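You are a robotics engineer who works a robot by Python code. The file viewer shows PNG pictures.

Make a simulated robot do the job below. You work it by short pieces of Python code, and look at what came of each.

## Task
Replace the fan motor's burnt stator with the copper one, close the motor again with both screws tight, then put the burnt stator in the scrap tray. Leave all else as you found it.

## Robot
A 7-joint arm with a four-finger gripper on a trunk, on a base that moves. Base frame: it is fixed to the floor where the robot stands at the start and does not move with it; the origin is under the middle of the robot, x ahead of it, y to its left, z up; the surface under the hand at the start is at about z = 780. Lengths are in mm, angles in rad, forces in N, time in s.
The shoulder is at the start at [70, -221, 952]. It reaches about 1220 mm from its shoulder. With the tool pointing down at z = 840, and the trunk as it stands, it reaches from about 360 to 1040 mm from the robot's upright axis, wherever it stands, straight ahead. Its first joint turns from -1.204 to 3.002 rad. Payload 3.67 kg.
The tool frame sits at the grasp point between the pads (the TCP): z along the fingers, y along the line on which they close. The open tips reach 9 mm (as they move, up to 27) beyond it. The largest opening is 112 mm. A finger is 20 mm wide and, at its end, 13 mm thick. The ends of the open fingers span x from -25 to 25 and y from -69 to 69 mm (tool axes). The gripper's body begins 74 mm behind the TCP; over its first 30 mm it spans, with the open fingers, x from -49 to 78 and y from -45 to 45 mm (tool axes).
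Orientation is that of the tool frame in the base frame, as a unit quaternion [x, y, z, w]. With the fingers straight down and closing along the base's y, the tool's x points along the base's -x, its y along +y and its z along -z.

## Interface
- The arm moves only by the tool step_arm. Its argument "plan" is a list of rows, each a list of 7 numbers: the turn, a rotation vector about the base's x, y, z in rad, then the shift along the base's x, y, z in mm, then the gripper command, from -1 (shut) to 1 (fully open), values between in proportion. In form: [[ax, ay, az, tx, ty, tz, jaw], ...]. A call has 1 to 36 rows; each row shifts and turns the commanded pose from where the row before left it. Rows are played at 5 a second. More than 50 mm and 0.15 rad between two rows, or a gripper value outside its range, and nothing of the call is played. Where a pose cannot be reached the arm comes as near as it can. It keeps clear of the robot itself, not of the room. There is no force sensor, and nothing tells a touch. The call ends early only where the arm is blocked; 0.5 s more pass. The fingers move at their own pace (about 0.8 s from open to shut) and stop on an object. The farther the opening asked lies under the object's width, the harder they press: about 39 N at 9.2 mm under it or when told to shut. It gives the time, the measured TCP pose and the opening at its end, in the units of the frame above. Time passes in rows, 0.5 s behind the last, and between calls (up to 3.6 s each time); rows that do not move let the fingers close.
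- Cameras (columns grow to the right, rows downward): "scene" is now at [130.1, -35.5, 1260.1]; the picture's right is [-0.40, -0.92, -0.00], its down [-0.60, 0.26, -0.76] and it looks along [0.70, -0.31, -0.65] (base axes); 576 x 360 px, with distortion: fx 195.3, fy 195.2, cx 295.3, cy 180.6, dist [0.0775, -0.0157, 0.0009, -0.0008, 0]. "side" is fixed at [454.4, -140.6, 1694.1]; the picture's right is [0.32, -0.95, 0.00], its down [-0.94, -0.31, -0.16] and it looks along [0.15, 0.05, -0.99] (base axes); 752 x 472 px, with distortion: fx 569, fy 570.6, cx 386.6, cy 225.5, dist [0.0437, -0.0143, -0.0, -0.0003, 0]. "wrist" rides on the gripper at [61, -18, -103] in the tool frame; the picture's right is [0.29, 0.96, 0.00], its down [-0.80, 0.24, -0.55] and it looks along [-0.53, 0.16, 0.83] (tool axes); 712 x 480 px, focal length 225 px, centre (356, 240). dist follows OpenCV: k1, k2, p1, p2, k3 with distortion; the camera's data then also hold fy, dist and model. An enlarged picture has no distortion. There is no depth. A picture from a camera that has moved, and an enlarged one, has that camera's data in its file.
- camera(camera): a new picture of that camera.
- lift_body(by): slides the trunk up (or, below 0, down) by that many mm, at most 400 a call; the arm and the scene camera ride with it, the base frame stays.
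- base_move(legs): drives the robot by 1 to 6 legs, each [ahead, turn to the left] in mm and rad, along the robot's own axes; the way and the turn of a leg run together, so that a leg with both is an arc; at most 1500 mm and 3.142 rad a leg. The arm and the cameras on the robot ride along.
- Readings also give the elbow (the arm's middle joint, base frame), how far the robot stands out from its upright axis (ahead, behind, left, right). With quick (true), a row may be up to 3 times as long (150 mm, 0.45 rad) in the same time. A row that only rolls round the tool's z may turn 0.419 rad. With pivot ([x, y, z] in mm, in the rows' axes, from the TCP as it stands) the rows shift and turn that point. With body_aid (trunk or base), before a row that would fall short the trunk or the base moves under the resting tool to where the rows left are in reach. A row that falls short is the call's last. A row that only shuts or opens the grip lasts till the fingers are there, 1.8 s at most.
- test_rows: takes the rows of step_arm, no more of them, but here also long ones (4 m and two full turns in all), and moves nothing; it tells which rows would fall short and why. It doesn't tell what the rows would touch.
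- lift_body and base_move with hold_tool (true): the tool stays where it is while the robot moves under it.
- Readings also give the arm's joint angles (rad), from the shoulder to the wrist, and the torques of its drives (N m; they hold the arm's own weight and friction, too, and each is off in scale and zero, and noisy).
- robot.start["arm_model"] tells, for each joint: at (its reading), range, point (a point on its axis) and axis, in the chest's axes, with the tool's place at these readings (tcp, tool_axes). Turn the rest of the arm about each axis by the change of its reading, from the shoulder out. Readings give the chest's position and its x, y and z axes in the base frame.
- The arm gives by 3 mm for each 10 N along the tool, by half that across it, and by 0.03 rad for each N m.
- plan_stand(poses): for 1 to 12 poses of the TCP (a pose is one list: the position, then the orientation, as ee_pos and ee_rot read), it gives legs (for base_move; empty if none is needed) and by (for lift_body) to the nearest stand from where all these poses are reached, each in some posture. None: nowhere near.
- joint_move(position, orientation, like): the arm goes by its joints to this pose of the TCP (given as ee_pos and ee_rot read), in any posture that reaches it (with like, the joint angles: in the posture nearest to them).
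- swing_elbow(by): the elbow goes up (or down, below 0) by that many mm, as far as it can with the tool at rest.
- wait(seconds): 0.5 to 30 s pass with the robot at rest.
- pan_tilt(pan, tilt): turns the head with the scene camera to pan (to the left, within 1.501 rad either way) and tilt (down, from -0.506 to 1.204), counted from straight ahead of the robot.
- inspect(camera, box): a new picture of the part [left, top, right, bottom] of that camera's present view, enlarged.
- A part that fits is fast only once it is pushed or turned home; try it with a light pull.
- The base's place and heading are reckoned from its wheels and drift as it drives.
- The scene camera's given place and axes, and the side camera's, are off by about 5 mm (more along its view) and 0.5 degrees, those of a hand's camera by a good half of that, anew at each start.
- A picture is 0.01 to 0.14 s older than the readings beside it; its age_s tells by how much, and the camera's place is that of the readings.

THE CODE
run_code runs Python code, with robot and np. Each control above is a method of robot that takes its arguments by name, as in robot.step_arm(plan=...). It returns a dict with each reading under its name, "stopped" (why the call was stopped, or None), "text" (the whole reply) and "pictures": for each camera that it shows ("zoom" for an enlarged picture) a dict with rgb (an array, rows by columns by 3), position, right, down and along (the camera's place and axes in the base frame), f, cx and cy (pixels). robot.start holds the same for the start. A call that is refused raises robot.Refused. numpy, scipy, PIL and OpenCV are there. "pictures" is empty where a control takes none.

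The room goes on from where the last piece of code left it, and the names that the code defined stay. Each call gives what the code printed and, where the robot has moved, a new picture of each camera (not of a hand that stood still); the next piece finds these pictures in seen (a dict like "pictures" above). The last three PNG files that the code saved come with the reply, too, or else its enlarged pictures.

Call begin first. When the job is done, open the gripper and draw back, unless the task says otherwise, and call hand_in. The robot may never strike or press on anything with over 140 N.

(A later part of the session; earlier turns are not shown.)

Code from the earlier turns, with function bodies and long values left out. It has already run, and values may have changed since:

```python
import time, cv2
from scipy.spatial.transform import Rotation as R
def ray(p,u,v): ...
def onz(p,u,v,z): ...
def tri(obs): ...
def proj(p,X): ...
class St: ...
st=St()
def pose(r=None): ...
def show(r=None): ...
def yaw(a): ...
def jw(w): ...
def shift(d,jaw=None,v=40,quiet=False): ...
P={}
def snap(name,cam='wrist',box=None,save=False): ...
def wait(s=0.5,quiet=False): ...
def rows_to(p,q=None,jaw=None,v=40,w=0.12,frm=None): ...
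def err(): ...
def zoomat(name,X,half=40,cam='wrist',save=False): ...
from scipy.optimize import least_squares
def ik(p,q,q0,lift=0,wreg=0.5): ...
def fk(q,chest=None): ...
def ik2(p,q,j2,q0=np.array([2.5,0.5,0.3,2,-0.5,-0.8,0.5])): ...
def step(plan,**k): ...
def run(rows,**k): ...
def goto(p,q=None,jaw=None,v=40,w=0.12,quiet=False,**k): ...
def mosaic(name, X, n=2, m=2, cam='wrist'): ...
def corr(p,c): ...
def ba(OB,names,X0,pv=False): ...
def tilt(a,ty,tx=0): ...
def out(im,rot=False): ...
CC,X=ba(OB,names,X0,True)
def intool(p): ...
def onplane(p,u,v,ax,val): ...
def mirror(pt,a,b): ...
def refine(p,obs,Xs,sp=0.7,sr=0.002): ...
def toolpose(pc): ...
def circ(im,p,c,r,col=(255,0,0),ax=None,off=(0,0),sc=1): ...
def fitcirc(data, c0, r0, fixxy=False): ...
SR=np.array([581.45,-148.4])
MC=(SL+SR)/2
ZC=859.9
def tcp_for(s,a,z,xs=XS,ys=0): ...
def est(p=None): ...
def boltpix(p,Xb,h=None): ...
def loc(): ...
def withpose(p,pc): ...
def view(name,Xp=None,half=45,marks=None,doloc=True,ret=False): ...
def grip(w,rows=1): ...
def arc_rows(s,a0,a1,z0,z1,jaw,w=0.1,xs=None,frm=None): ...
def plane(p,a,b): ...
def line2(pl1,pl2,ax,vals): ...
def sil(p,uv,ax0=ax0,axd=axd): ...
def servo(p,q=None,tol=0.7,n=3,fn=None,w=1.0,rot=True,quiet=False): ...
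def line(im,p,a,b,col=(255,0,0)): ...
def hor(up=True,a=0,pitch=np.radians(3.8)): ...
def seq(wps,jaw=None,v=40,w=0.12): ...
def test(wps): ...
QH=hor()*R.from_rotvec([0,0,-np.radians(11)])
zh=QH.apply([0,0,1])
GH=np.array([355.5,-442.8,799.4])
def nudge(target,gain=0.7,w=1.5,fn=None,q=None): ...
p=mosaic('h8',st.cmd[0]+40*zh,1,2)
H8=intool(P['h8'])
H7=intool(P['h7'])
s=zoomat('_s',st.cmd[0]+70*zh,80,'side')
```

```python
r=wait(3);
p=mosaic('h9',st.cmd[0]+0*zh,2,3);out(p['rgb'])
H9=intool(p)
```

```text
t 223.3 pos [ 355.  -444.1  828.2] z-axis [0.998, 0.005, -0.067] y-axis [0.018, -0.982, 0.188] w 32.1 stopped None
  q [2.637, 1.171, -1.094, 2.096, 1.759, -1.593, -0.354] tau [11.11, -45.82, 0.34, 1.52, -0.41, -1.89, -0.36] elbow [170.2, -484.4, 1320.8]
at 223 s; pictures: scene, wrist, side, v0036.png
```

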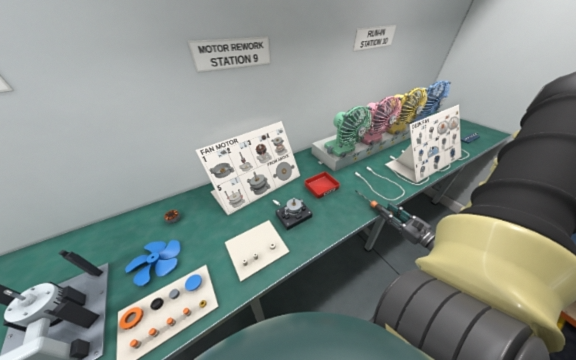

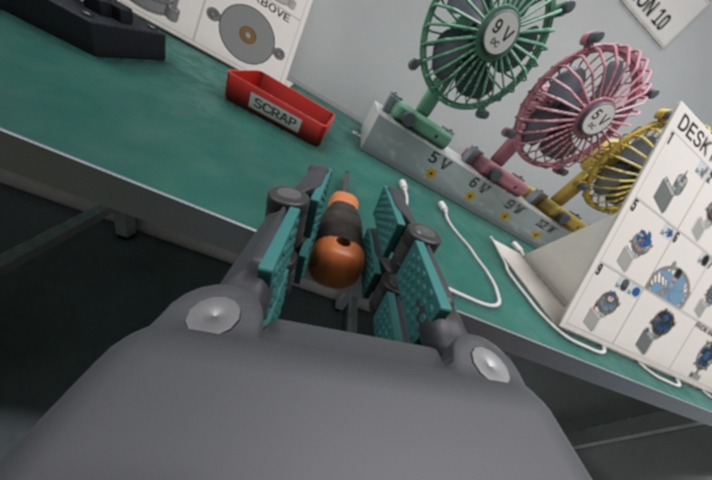

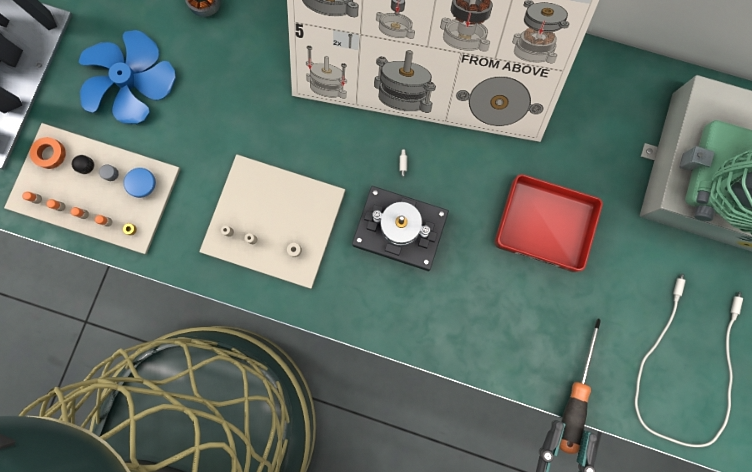

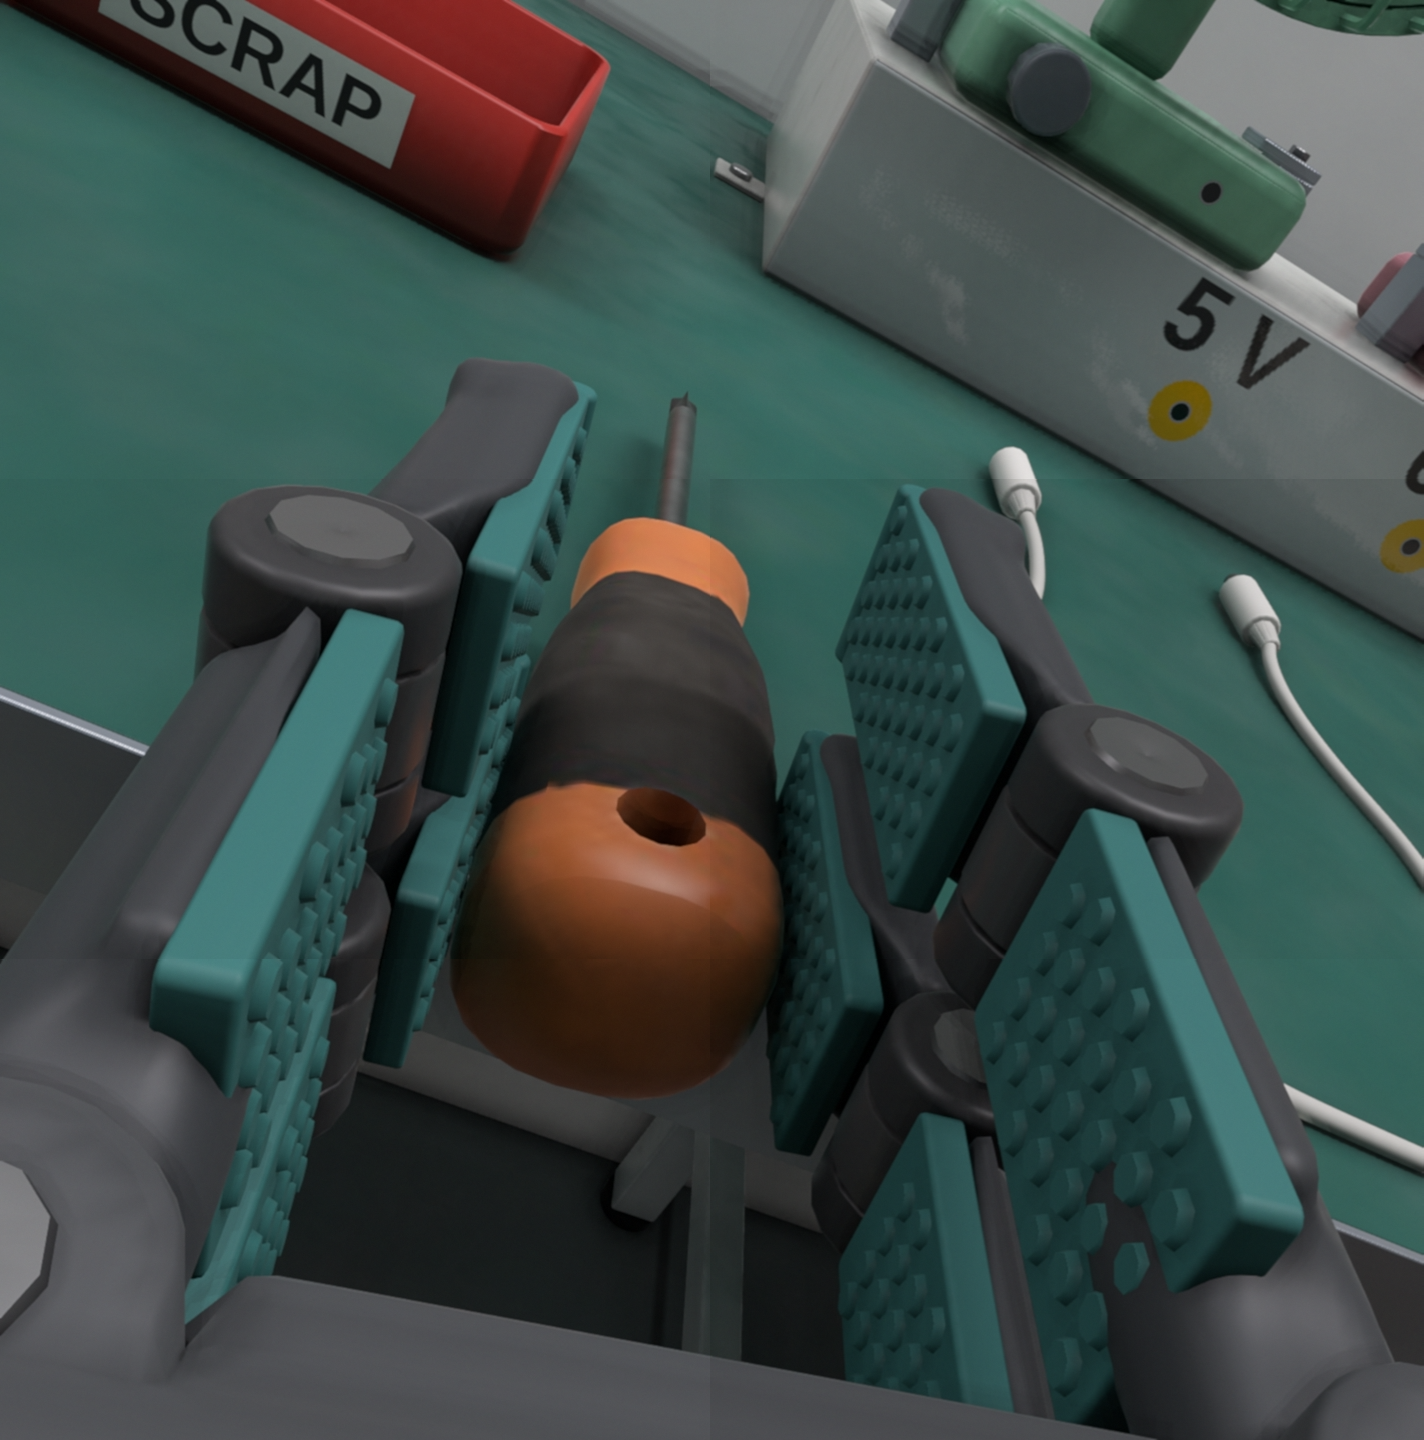

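```python
for dz in (-7,-2,-2):
    shift([0,0,dz],v=3,quiet=True);wait(1,True);print(est()[0]-st.cmd[0],st.last['joint torques'],st.last['gripper_width'])
grip(30);grip(36);grip(46);wait(1,True)
p=mosaic('h10',st.cmd[0]+40*zh,1,2);out(p['rgb'])
s=zoomat('_s',GH,40,'side');out(s['rgb'])
```

```text
[ 1.13 -1.68 -0.71] [11.05, -44.39, 0.3, 0.13, -0.51, -1.74, -0.27] 32.1
[ 1.39 -1.04 -0.62] [10.67, -44.45, 0.14, 0.12, -0.56, -1.71, -0.32] 32.1
[ 1.11 -0.63 -1.07] [10.1, -44.8, 1.19, 0.55, -0.53, -1.72, -0.33] 32.1
at 232 s; pictures: scene, wrist, side, v0037.png, v0038.png
```

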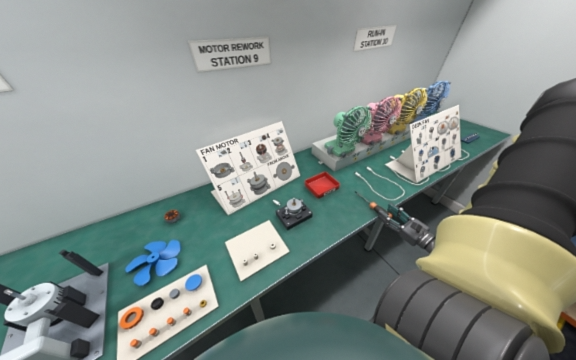

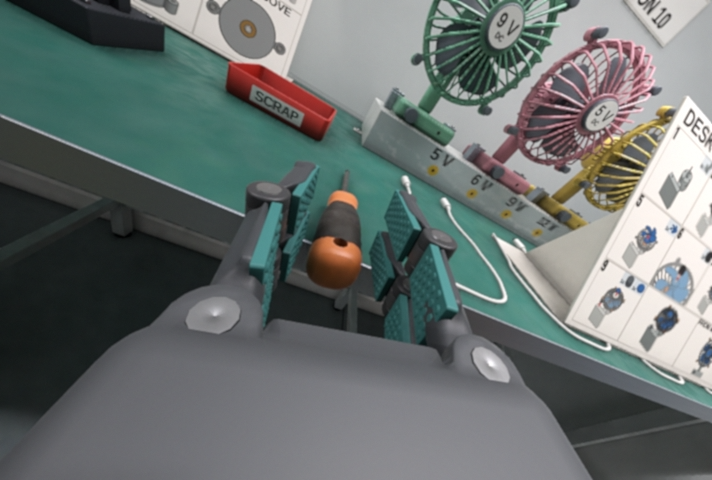

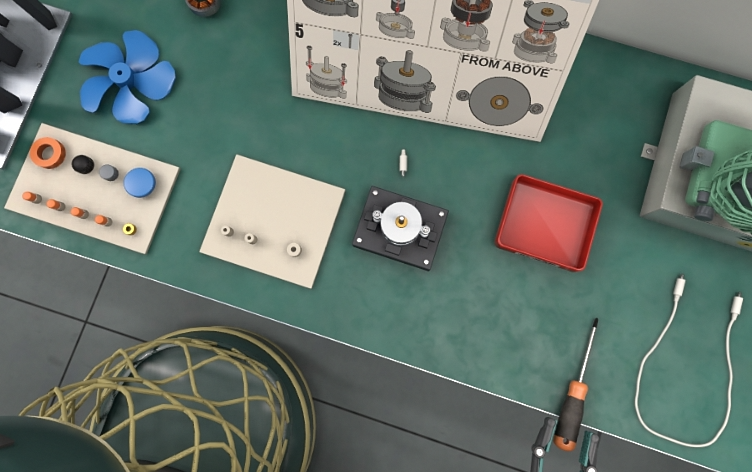

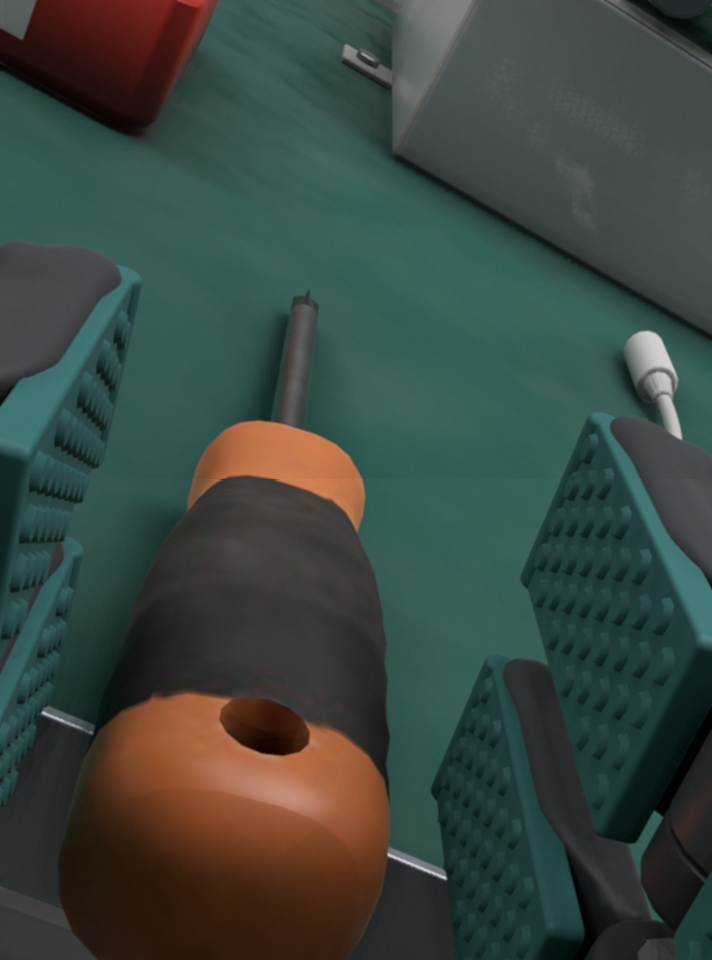

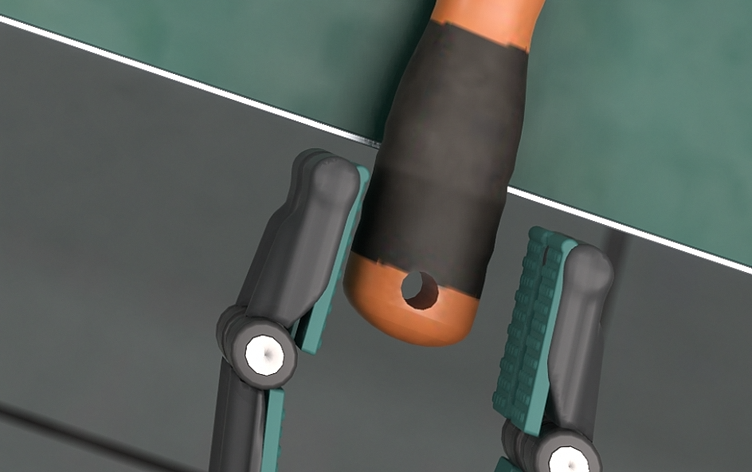

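```python
pc=corr(P['h10'],CC);print('hole',onplane(pc,265,727,0,356.5),'tip',onplane(pc,308,291,0,545))
GH=np.array([355.5,-444.6,799.4])
goto(st.cmd[0]-18.3*QH.apply([1,0,0])+[0,1,0],v=4,quiet=True);nudge(GH,0.6,q=QH);nudge(GH,0,q=QH)
BOX=[290,140,410,300]
ims=[snap('_',box=BOX)['rgb']]
grip(38);grip(28);grip(10);wait(1);ims.append(snap('_',box=BOX)['rgb'])
for dz in (2,3,3):
    shift([0,0,dz],v=1,quiet=True);wait(1,True);print(est()[0]-st.cmd[0],st.last['joint torques'],st.last['gripper_width'])
    ims.append(snap('_',box=BOX)['rgb'])
out(np.hstack([i[:,170:540] for i in ims]))
```

```text
hole [ 356.5  -440.79  811.3 ] tip [ 545.   -445.49  787.73]
  err [-0.86 -0.97  0.55] [-4.44 -1.25  0.67]
  err [-0.67  0.74 -0.42] [-2.68 -2.34 -0.35]
t 240.2 pos [ 354.7 -445.1  799.5] z-axis [0.998, -0.0, -0.061] y-axis [0.011, -0.981, 0.191] w 31.9 stopped None
  q [2.625, 1.241, -1.061, 2.047, 1.747, -1.571, -0.375] tau [8.02, -42.61, -1.03, 1.02, -0.42, -0.97, -0.3] elbow [157.0, -496.9, 1291.6]
[ 0.78 -2.66 -0.4 ] [9.22, -44.82, 0.63, 0.96, -0.58, -1.85, -0.28] 31.9
[ 1.33 -0.76 -1.45] [10.31, -45.86, 0.17, 1.16, -0.36, -1.87, -0.37] 31.9
[ 1.34 -1.36 -0.71] [9.37, -44.63, 0.73, 0.78, -0.53, -1.56, -0.32] 31.9
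at 246 s; pictures: scene, wrist, side, v0039.png
```

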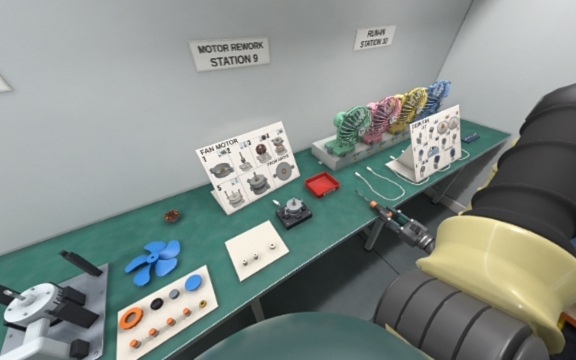

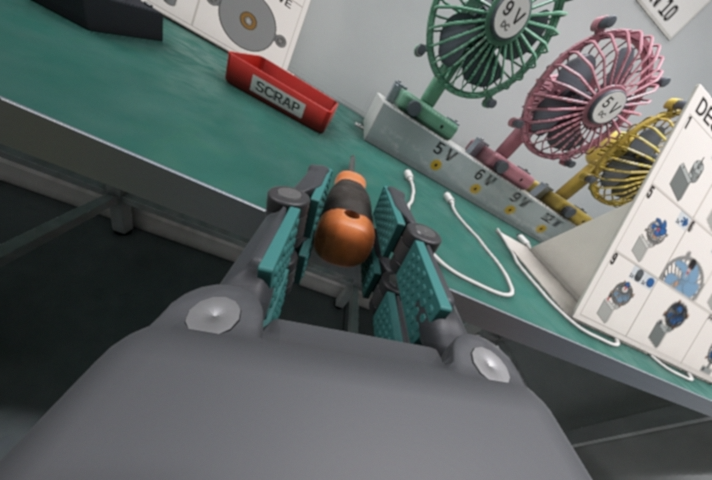

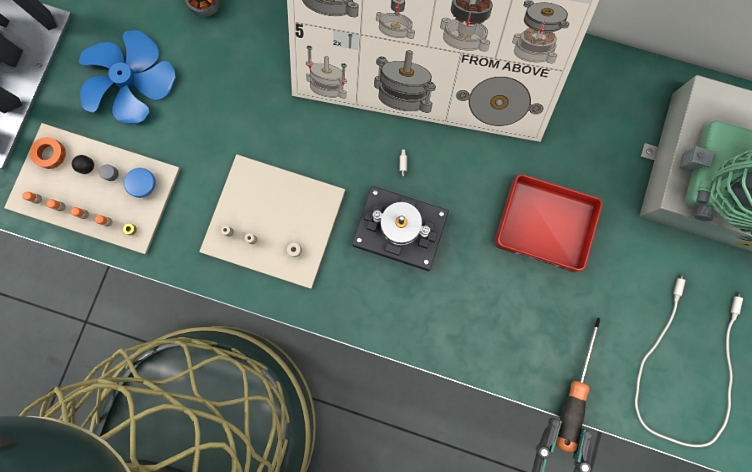

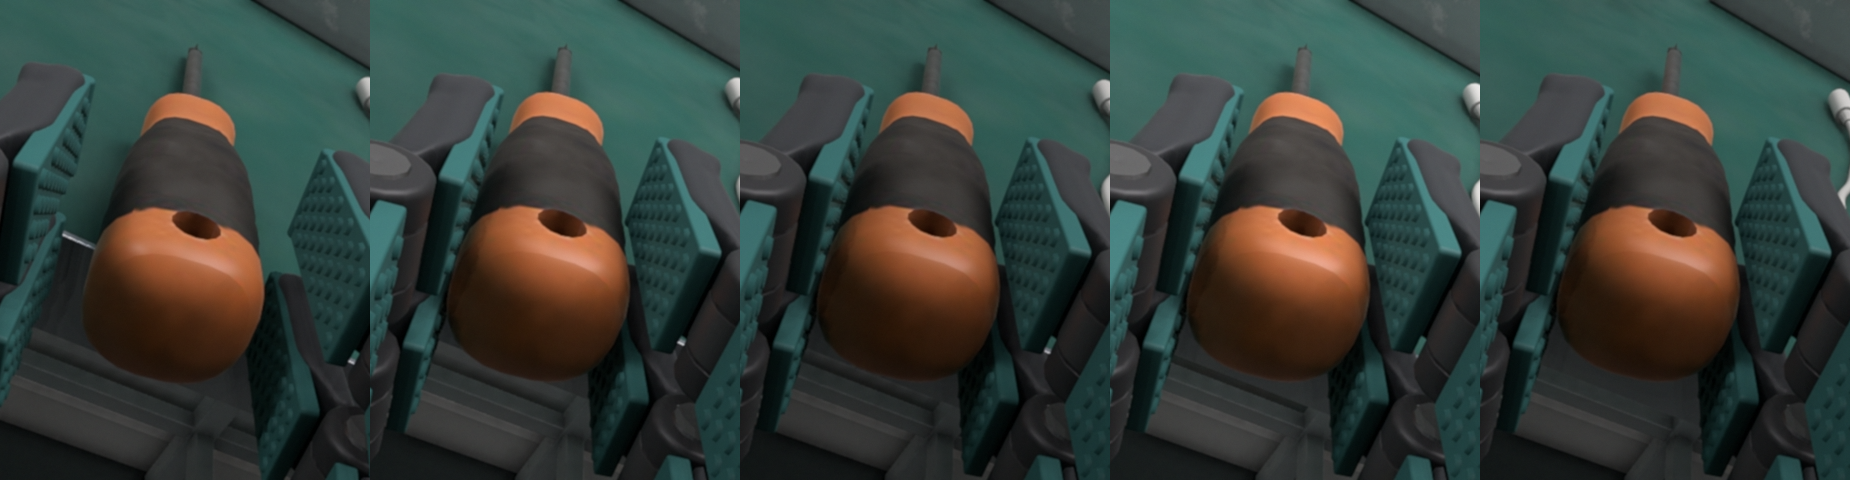

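```python
shift([5,0,25],v=3,quiet=True);wait(1,True);i0=snap('_',box=BOX)['rgb']
W2=[([390,-444,880],hor(True,0,0.1)),([440,-440,990],hor(True,0,0.8)),([500,-420,1050],yaw(-3.0)),([540,-330,1070],yaw(-1.5)),([540,-230,1080],yaw(0))]
test(W2)
goto(*W2[0],v=10,w=0.06);i1=snap('_',box=BOX)['rgb']
goto(*W2[1],v=12,w=0.06);i2=snap('_',box=BOX)['rgb']
out(np.hstack([i[:,170:540] for i in (i0,i1,i2)]))
```

```text
12 every row is in reach
t 251.5 pos [ 391.1 -444.1  882.2] z-axis [0.995, -0.001, -0.1] y-axis [-0.002, -1.0, -0.004] w 31.9 stopped None
  q [2.628, 1.021, -1.061, 2.162, 1.847, -1.567, -0.094] tau [13.76, -42.34, 0.06, -0.93, -0.56, -1.76, -0.42] elbow [208.8, -452.6, 1386.6]
t 255.1 pos [ 441.  -441.5  988.1] z-axis [0.698, -0.004, -0.716] y-axis [-0.002, -1.0, 0.004] w 31.9 stopped None
  q [2.569, 0.375, -1.096, 2.251, 1.782, -1.002, 0.511] tau [24.01, -29.22, -4.51, -8.13, 0.2, -0.96, -0.26] elbow [339.3, -211.9, 1567.3]
at 255 s; pictures: scene, wrist, side, v0040.png
```

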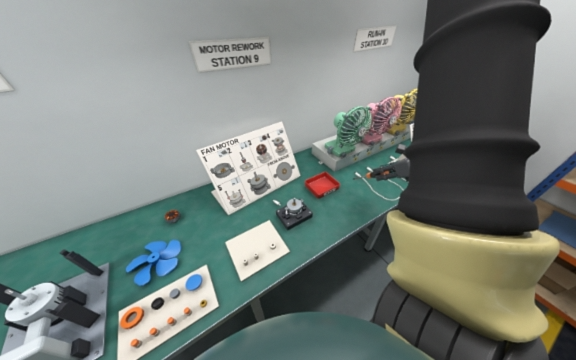

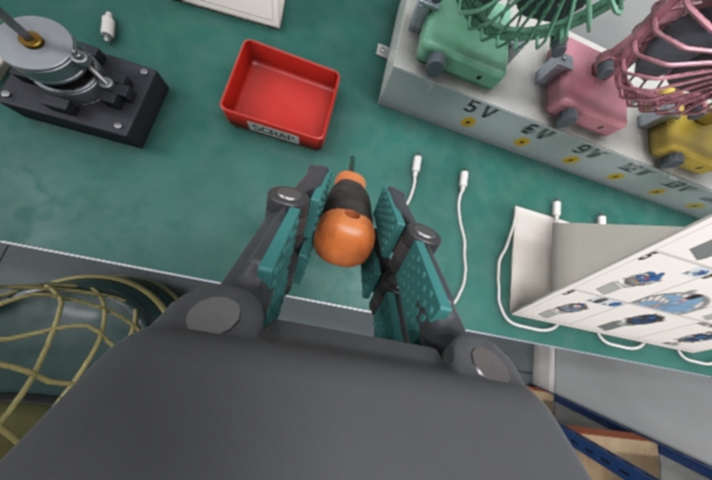

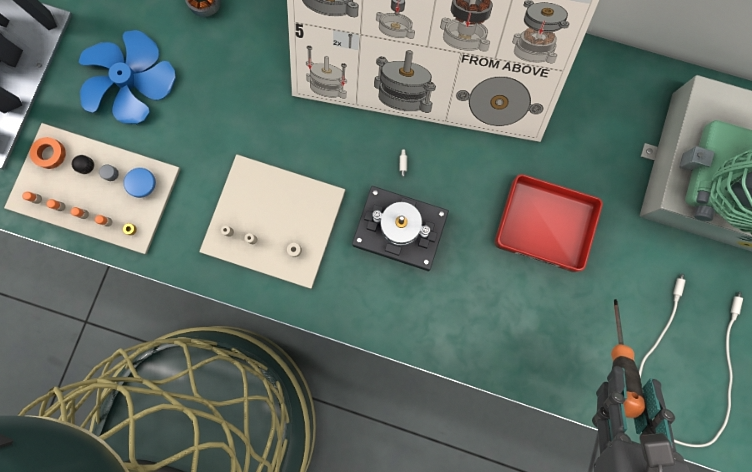

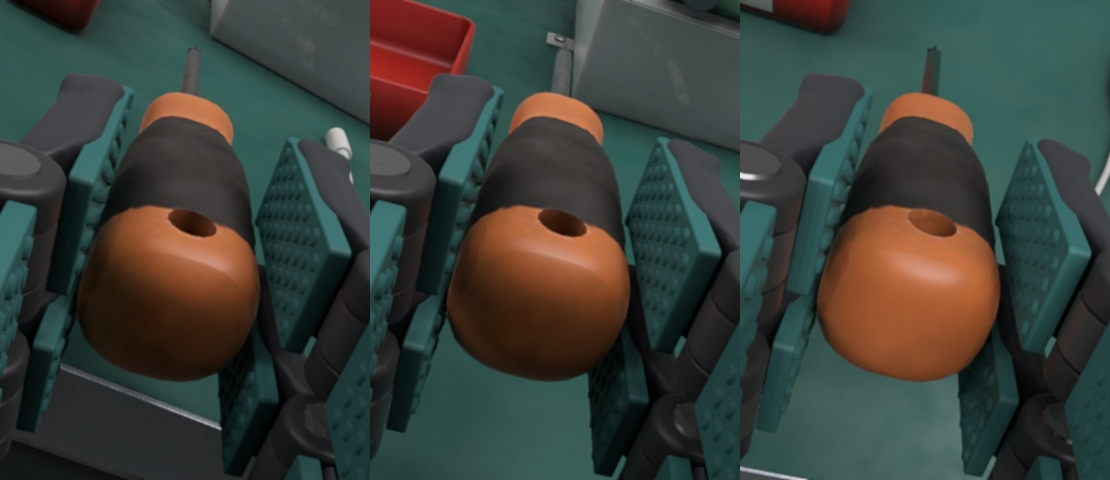

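```python
goto(*W2[2],v=12,w=0.07);goto(*W2[3],v=15,w=0.1)
r=robot.lift_body(by=70);st.last=r;st.cmd=(st.cmd[0]+[0,0,70],st.cmd[1]);wait(1,True);err()
goto([560,-220,1100],yaw(0),v=15,w=0.1);wait(1.5);err()
r=robot.pan_tilt(pan=-0.6,tilt=0.8);st.last=r
p=snap('t0',box=[292,120,412,200]);out(p['rgb'])
s=zoomat('_s',st.cmd[0]+[0,0,-150],30,'scene');out(s['rgb'])
```

```text
t 258.0 pos [ 502.3 -421.5 1049.7] z-axis [-0.0, 0.002, -1.0] y-axis [0.14, -0.99, -0.002] w 31.9 stopped None
  q [2.232, -0.058, -1.171, 1.967, 1.014, -1.059, 1.395] tau [37.56, -11.64, -9.96, -9.4, -0.08, -0.02, -0.31] elbow [485.6, 8.2, 1489.2]
t 261.7 pos [ 541.7 -331.6 1070.9] z-axis [0.001, 0.007, -1.0] y-axis [0.998, 0.068, 0.002] w 31.9 stopped None
  q [2.503, -0.073, -0.874, 2.025, 0.719, -0.864, 0.257] tau [34.51, -12.67, -6.48, -11.72, -0.07, -0.11, -0.38] elbow [391.2, 19.1, 1588.2]
  err pos [ 0.6 -2.4  1.1] rot(mrad) [ 7.12 -1.16 -1.47]
t 267.6 pos [ 559.5 -223.3 1101.2] z-axis [0.002, 0.008, -1.0] y-axis [0.004, 1.0, 0.008] w 31.9 stopped None
  q [2.683, 0.065, -0.49, 2.133, 0.295, -0.593, -0.7] tau [32.23, -13.12, -1.85, -10.98, -0.19, -0.05, -0.29] elbow [322.5, -40.4, 1702.9]
t 269.1 pos [ 559.1 -222.3 1101.4] z-axis [0.002, 0.008, -1.0] y-axis [0.006, 1.0, 0.008] w 31.9 stopped None
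  q [2.684, 0.063, -0.49, 2.133, 0.297, -0.595, -0.696] tau [31.55, -12.87, -1.81, -11.35, -0.17, 0.0, -0.36] elbow [323.5, -43.3, 1701.5]
  err pos [-0.9 -2.3  1.4] rot(mrad) [ 8. -2. -6.]
at 270 s; pictures: scene, wrist, side, v0041.png, v0042.png
```

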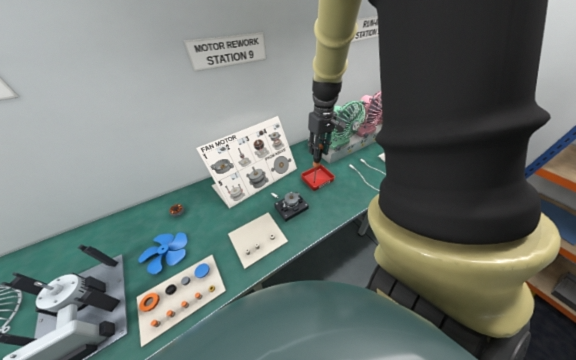

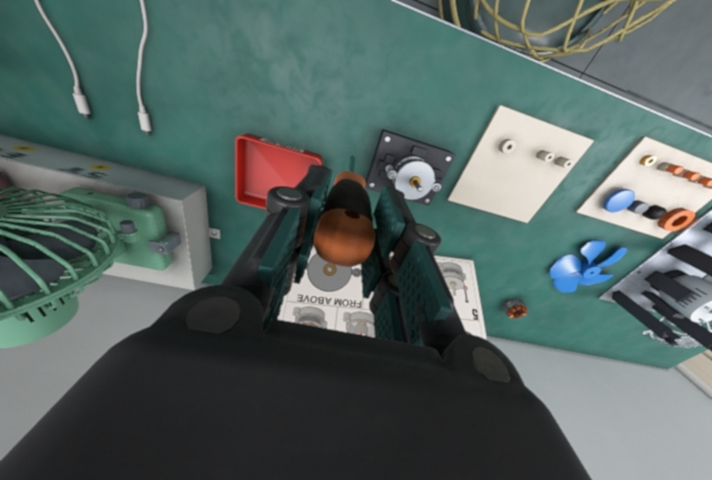

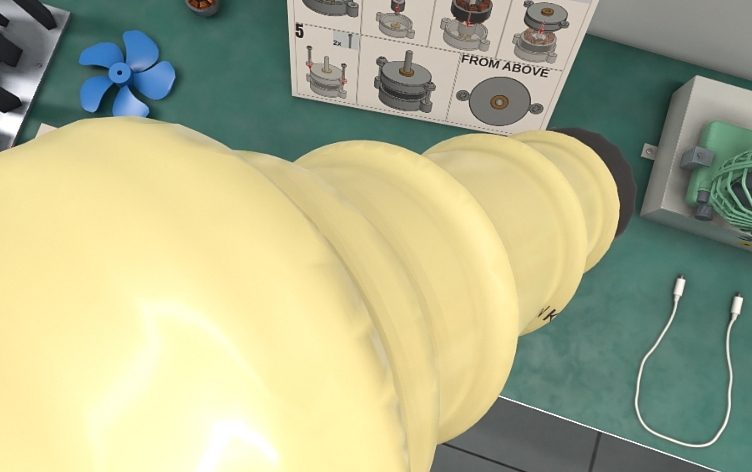

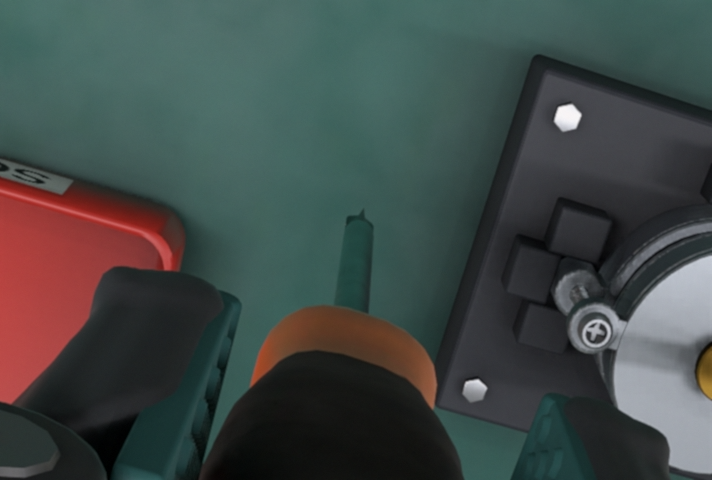

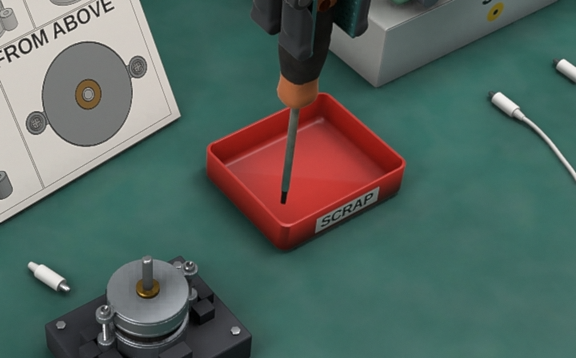

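```python
r=robot.swing_elbow(by=-100);st.last=r;wait(1.5);err()
goto([581,-150,1100],yaw(0),v=10);wait(1.5,True)
p=snap('t1',box=[322,136,382,176]);T=intool(p);out(p['rgb'])
print(p['f'],p['cx'],p['cy'])
T0=intool(P['t0'])
print('blade corner',onplane(T0,363,210,2,189.5),'shaft end',onplane(T0,359.5,216,2,180),'shaft',onplane(T0,352.5,308,0,0),'collar',onplane(T0,345,306,2,84))
for z in (190,193.5): print(proj(T,[0,0,z]))
s=zoomat('_s',st.cmd[0]+[0,0,-195],20,'scene');out(s['rgb'])
```

```text
t 274.4 pos [ 558.4 -222.7 1099.6] z-axis [0.002, 0.004, -1.0] y-axis [-0.004, 1.0, 0.004] w 31.9 stopped None
  q [2.908, 0.766, -0.094, 2.135, -0.977, -0.897, 0.421] tau [24.94, -32.79, 7.98, -9.11, -0.17, 0.04, -0.34] elbow [193.4, -355.9, 1606.9]
  err pos [-1.6 -2.7 -0.4] rot(mrad) [ 4. -2.  4.]
t 276.6 pos [ 578.9 -153.3 1100.9] z-axis [0.002, 0.004, -1.0] y-axis [-0.004, 1.0, 0.004] w 31.9 stopped None
  q [2.8, 0.681, 0.044, 2.15, -0.935, -0.848, 0.529] tau [27.65, -26.88, 8.73, -9.01, -0.14, -0.01, -0.36] elbow [239.8, -316.4, 1621.9]
2665.2 403.5 1236.8
blade corner [ -0.24   2.68 189.5 ] shaft end [  0.49   1.8  180.  ] shaft [ -0.     1.4  117.44] collar [ 9.58 -2.01 84.  ]
[346.46 216.3 ]
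[346.97 208.72]
at 278 s; pictures: scene, wrist, side, v0043.png, v0044.png
```

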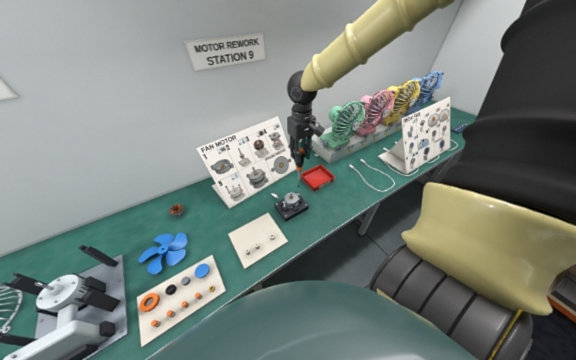

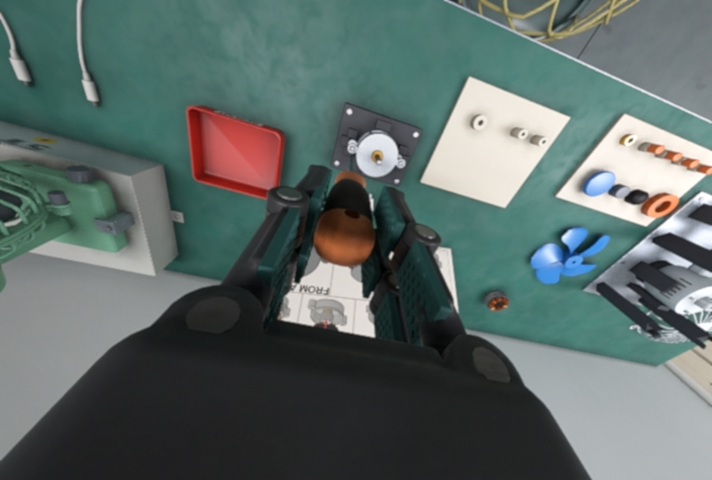

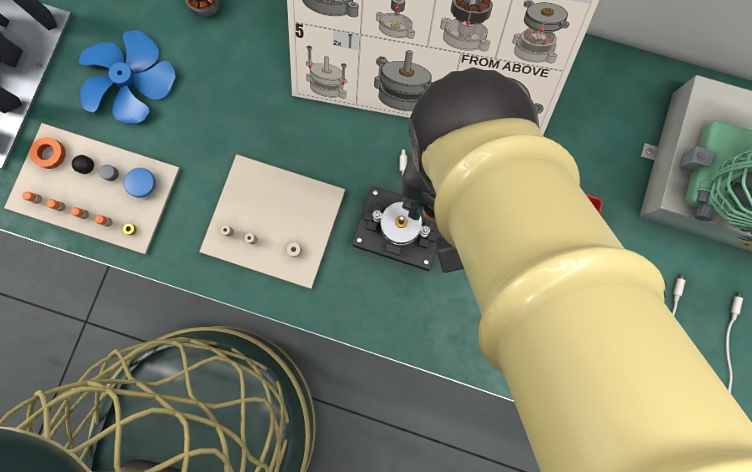

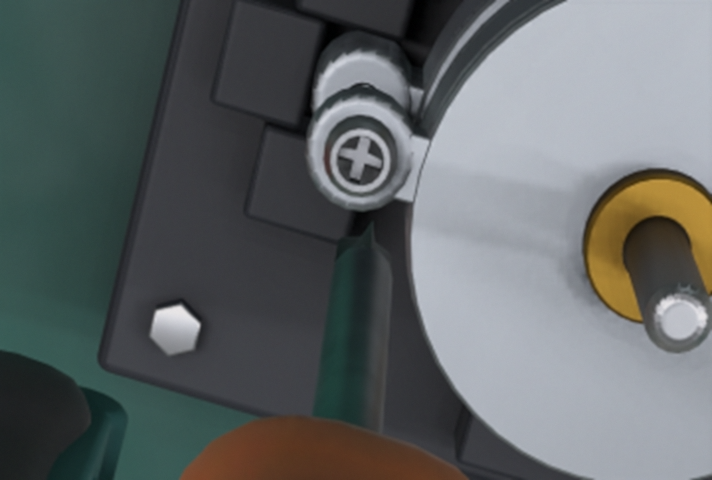

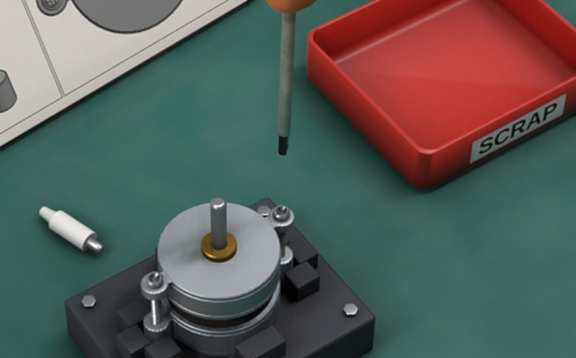

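```python
class SD: pass
SD.tip=np.array([-2.8,1.9,193.5]);SD.base=np.array([-0.5,0.3,10.])
def sdq(a):
    ax=SD.tip-SD.base;ax/=np.linalg.norm(ax);v=np.cross(ax,[0,0,1.])
    return yaw(a)*R.from_rotvec(v/np.linalg.norm(v)*np.arcsin(np.linalg.norm(v)))
def sdpose(tip,a):
    q=sdq(a);return np.array(tip,float)-q.apply(SD.tip),q
def loc():
    p=snap('_f');obs={};p0=corr(p,CC)
    for k in 'ABCD':
        u,v=proj(p0,X[k])
        if not(15<u<697 and 15<v<300): continue
        z=zoomat('_b',X[k],40);b=boltpix(z,X[k])
        if b is not None: obs[k]=np.array([(b[0]-z['cx'])/z['f']*p['f']+p['cx'],(b[1]-z['cy'])/z['f']*p['f']+p['cy']])
    e2,q2=pose()
    while True:
        def f(c):
            q=corr(p0,c);return np.r_[np.concatenate([(proj(q,X[k])-uv)/0.2 for k,uv in obs.items()]+[[]]),c[:3]/0.7,c[3:]/0.002,(toolpose(q)[0]-e2)/0.7]
        s=least_squares(f,np.zeros(6),x_scale=[1,1,1,.003,.003,.003])
        rr=np.abs(s.fun[:2*len(obs)]).reshape(-1,2).max(1)*0.2 if obs else np.zeros(1)
        if rr.max()>0.5 and len(obs)>2: obs.pop(list(obs)[int(rr.argmax())])
        else: break
    pc=corr(p0,s.x);e,q=toolpose(pc);st.pc=pc
    return e,q,''.join(obs),round(float(rr.max()),2)
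def tiploc():
    e,q,k,m=loc();st.k=k,m;return e+q.apply(SD.tip),q
def sdview(name,s,extra=True):
    p=zoomat(name,np.r_[s,864],22);pc=withpose(p,st.pc);im=p['rgb'].copy();P[name]=pc
    sc=zoomat('_s',np.r_[s,868],10,'scene')
    return np.hstack([im[:,116:596],cv2.resize(sc['rgb'],(768,480))[:,144:624]])
tg=np.r_[SR,868.]
goto(*sdpose(tg+[0,0,12],0),v=8,quiet=True);nudge(tg+[0,0,12],0.9,fn=tiploc);print(st.k)
shift([0,0,-12],v=4,quiet=True);nudge(tg,0.8,fn=tiploc);nudge(tg,0,fn=tiploc);print(st.k)
out(sdview('u0',SR))
```

```text
err [ 1.21 -1.96 -1.24] [-0. -0. -0.]
('ABCD', 0.12)
  err [-0.39 -0.52  1.73] [-0. -0. -0.]
  err [0.43 0.17 0.4 ] [-0. -0. -0.]
('ABCD', 0.3)
at 287 s; pictures: scene, wrist, side, v0045.png
```

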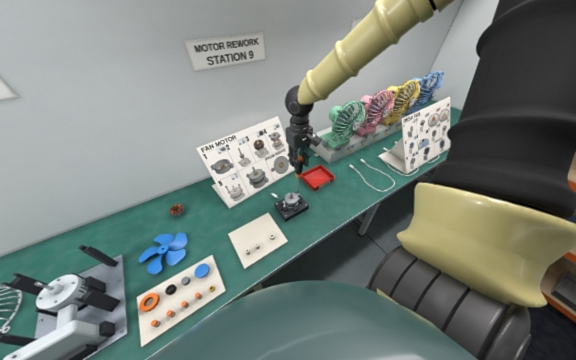

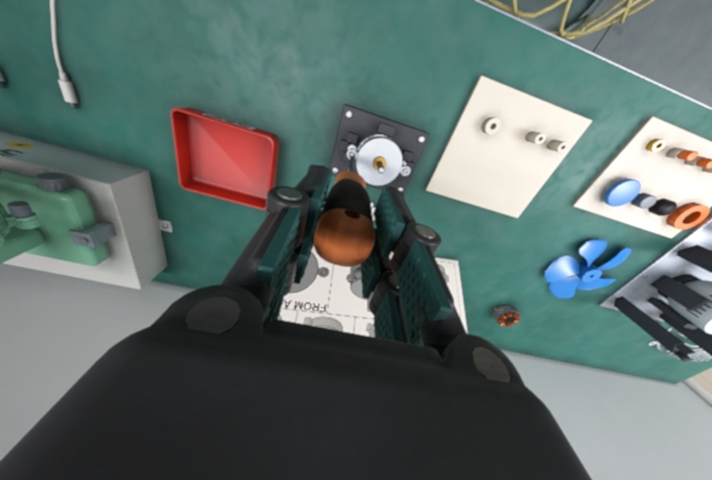

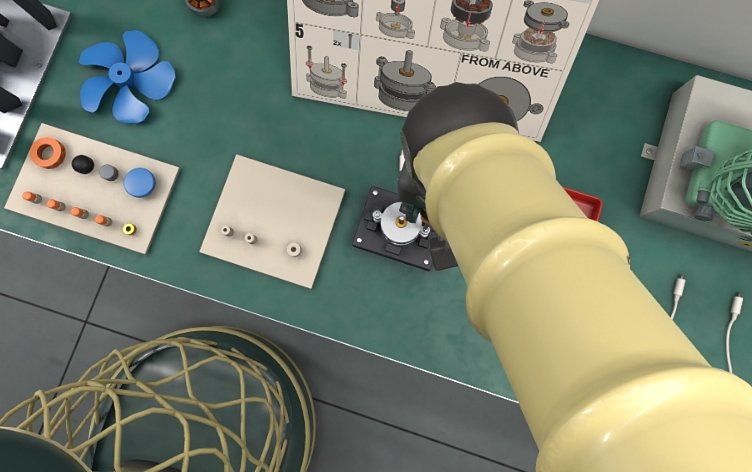

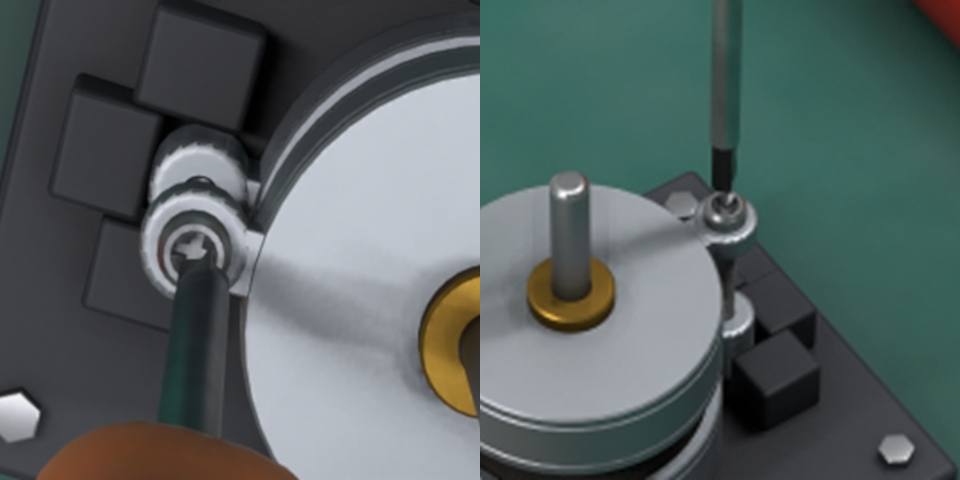

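```python
def up(p,k=2):
    q=dict(p);q['rgb']=cv2.resize(p['rgb'],None,fx=k,fy=k,interpolation=cv2.INTER_CUBIC);q['f']=p['f']*k;q['cx']=(p['cx']+.5)*k-.5;q['cy']=(p['cy']+.5)*k-.5;return q
def sdover(pc,s,zs=863.3):
    pc=up(pc);im=pc['rgb'].copy();T=intool(pc)
    circ(im,pc,np.r_[s,zs],4.7);circ(im,pc,np.r_[s,ZC],6.5);circ(im,pc,np.r_[MC,ZC],30.2)
    for k in 'ABCD':circ(im,pc,X[k],4.3)
    ax=(SD.tip-SD.base)/np.linalg.norm(SD.tip-SD.base)
    circ(im,T,SD.tip-13.5*ax,3,(255,255,0));circ(im,T,SD.tip-3.5*ax,2.7,(0,255,255));circ(im,T,SD.tip-70*ax,3,(255,255,0))
    return im
out(sdover(P['u0'],SR)[100:900,150:950])
```

```text
at 287 s; pictures: v0046.png
```

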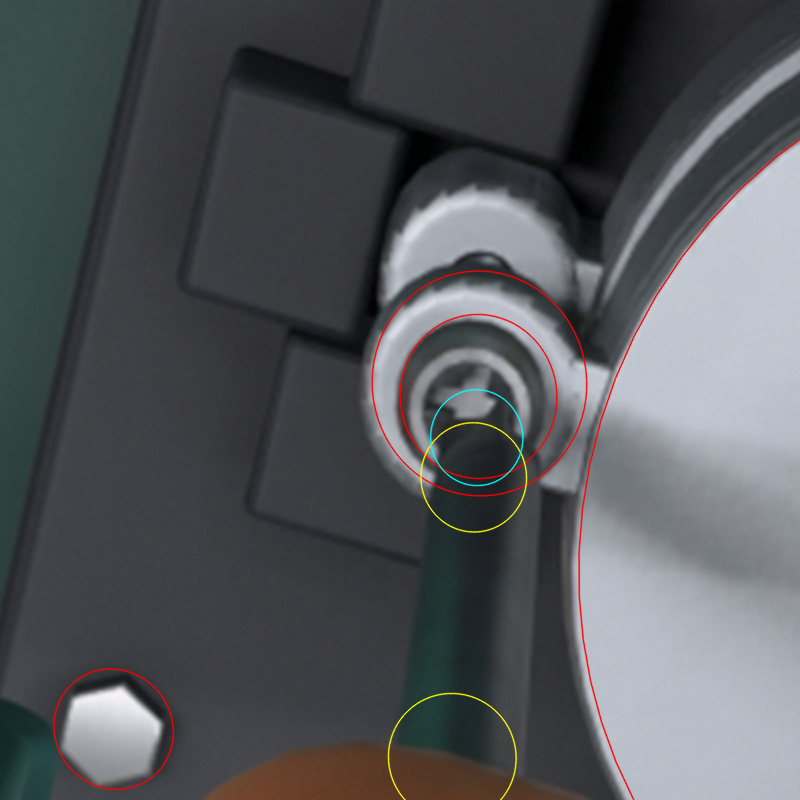

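```python
SD.tip=np.array([-2.9,2.5,193.5]);SD.base=np.array([-0.5,0.6,10.]);SRd=np.array([581.6,-148.65])
tg=np.r_[SRd,867.]
nudge(tg,0.9,w=.5,fn=tiploc);nudge(tg,0.6,fn=tiploc)
ims=[]
for i,dz in enumerate((-3,-2,-2,-2)):
    shift([0,0,dz],v=1,quiet=True);wait(.7,True);t,q=tiploc();tc=st.cmd[0]+st.cmd[1].apply(SD.tip)
    print(t-np.r_[SRd,0],'cmd',tc-np.r_[SRd,0],st.k,st.last['joint torques']);ims.append(sdview('u%d'%i,SR))
out(np.vstack([np.hstack(ims[:2]),np.hstack(ims[2:])]))
```

```text
err [0.38 1.01 1.41] [-0. -0. -0.]
  err [0.15 0.03 0.39] [-0. -0. -0.]
[ -0.74   0.26 864.13] cmd [ -1.26   2.1  863.22] ('ABD', 0.27) [29.86, -24.79, 7.14, -8.47, -0.18, -0.05, -0.37]
[ -0.15  -0.61 861.75] cmd [ -1.26   2.1  861.22] ('ABD', 0.18) [30.56, -24.87, 7.11, -7.68, -0.19, -0.02, -0.32]
[  0.74  -0.38 859.18] cmd [ -1.26   2.1  859.22] ('ABCD', 0.44) [28.98, -24.33, 6.85, -7.56, -0.2, -0.55, -0.46]
[ -0.41  -0.38 858.88] cmd [ -1.26   2.1  857.22] ('ABD', 0.22) [27.26, -23.27, 6.05, -6.79, -0.2, -0.1, -0.39]
at 297 s; pictures: scene, wrist, side, v0047.png
```

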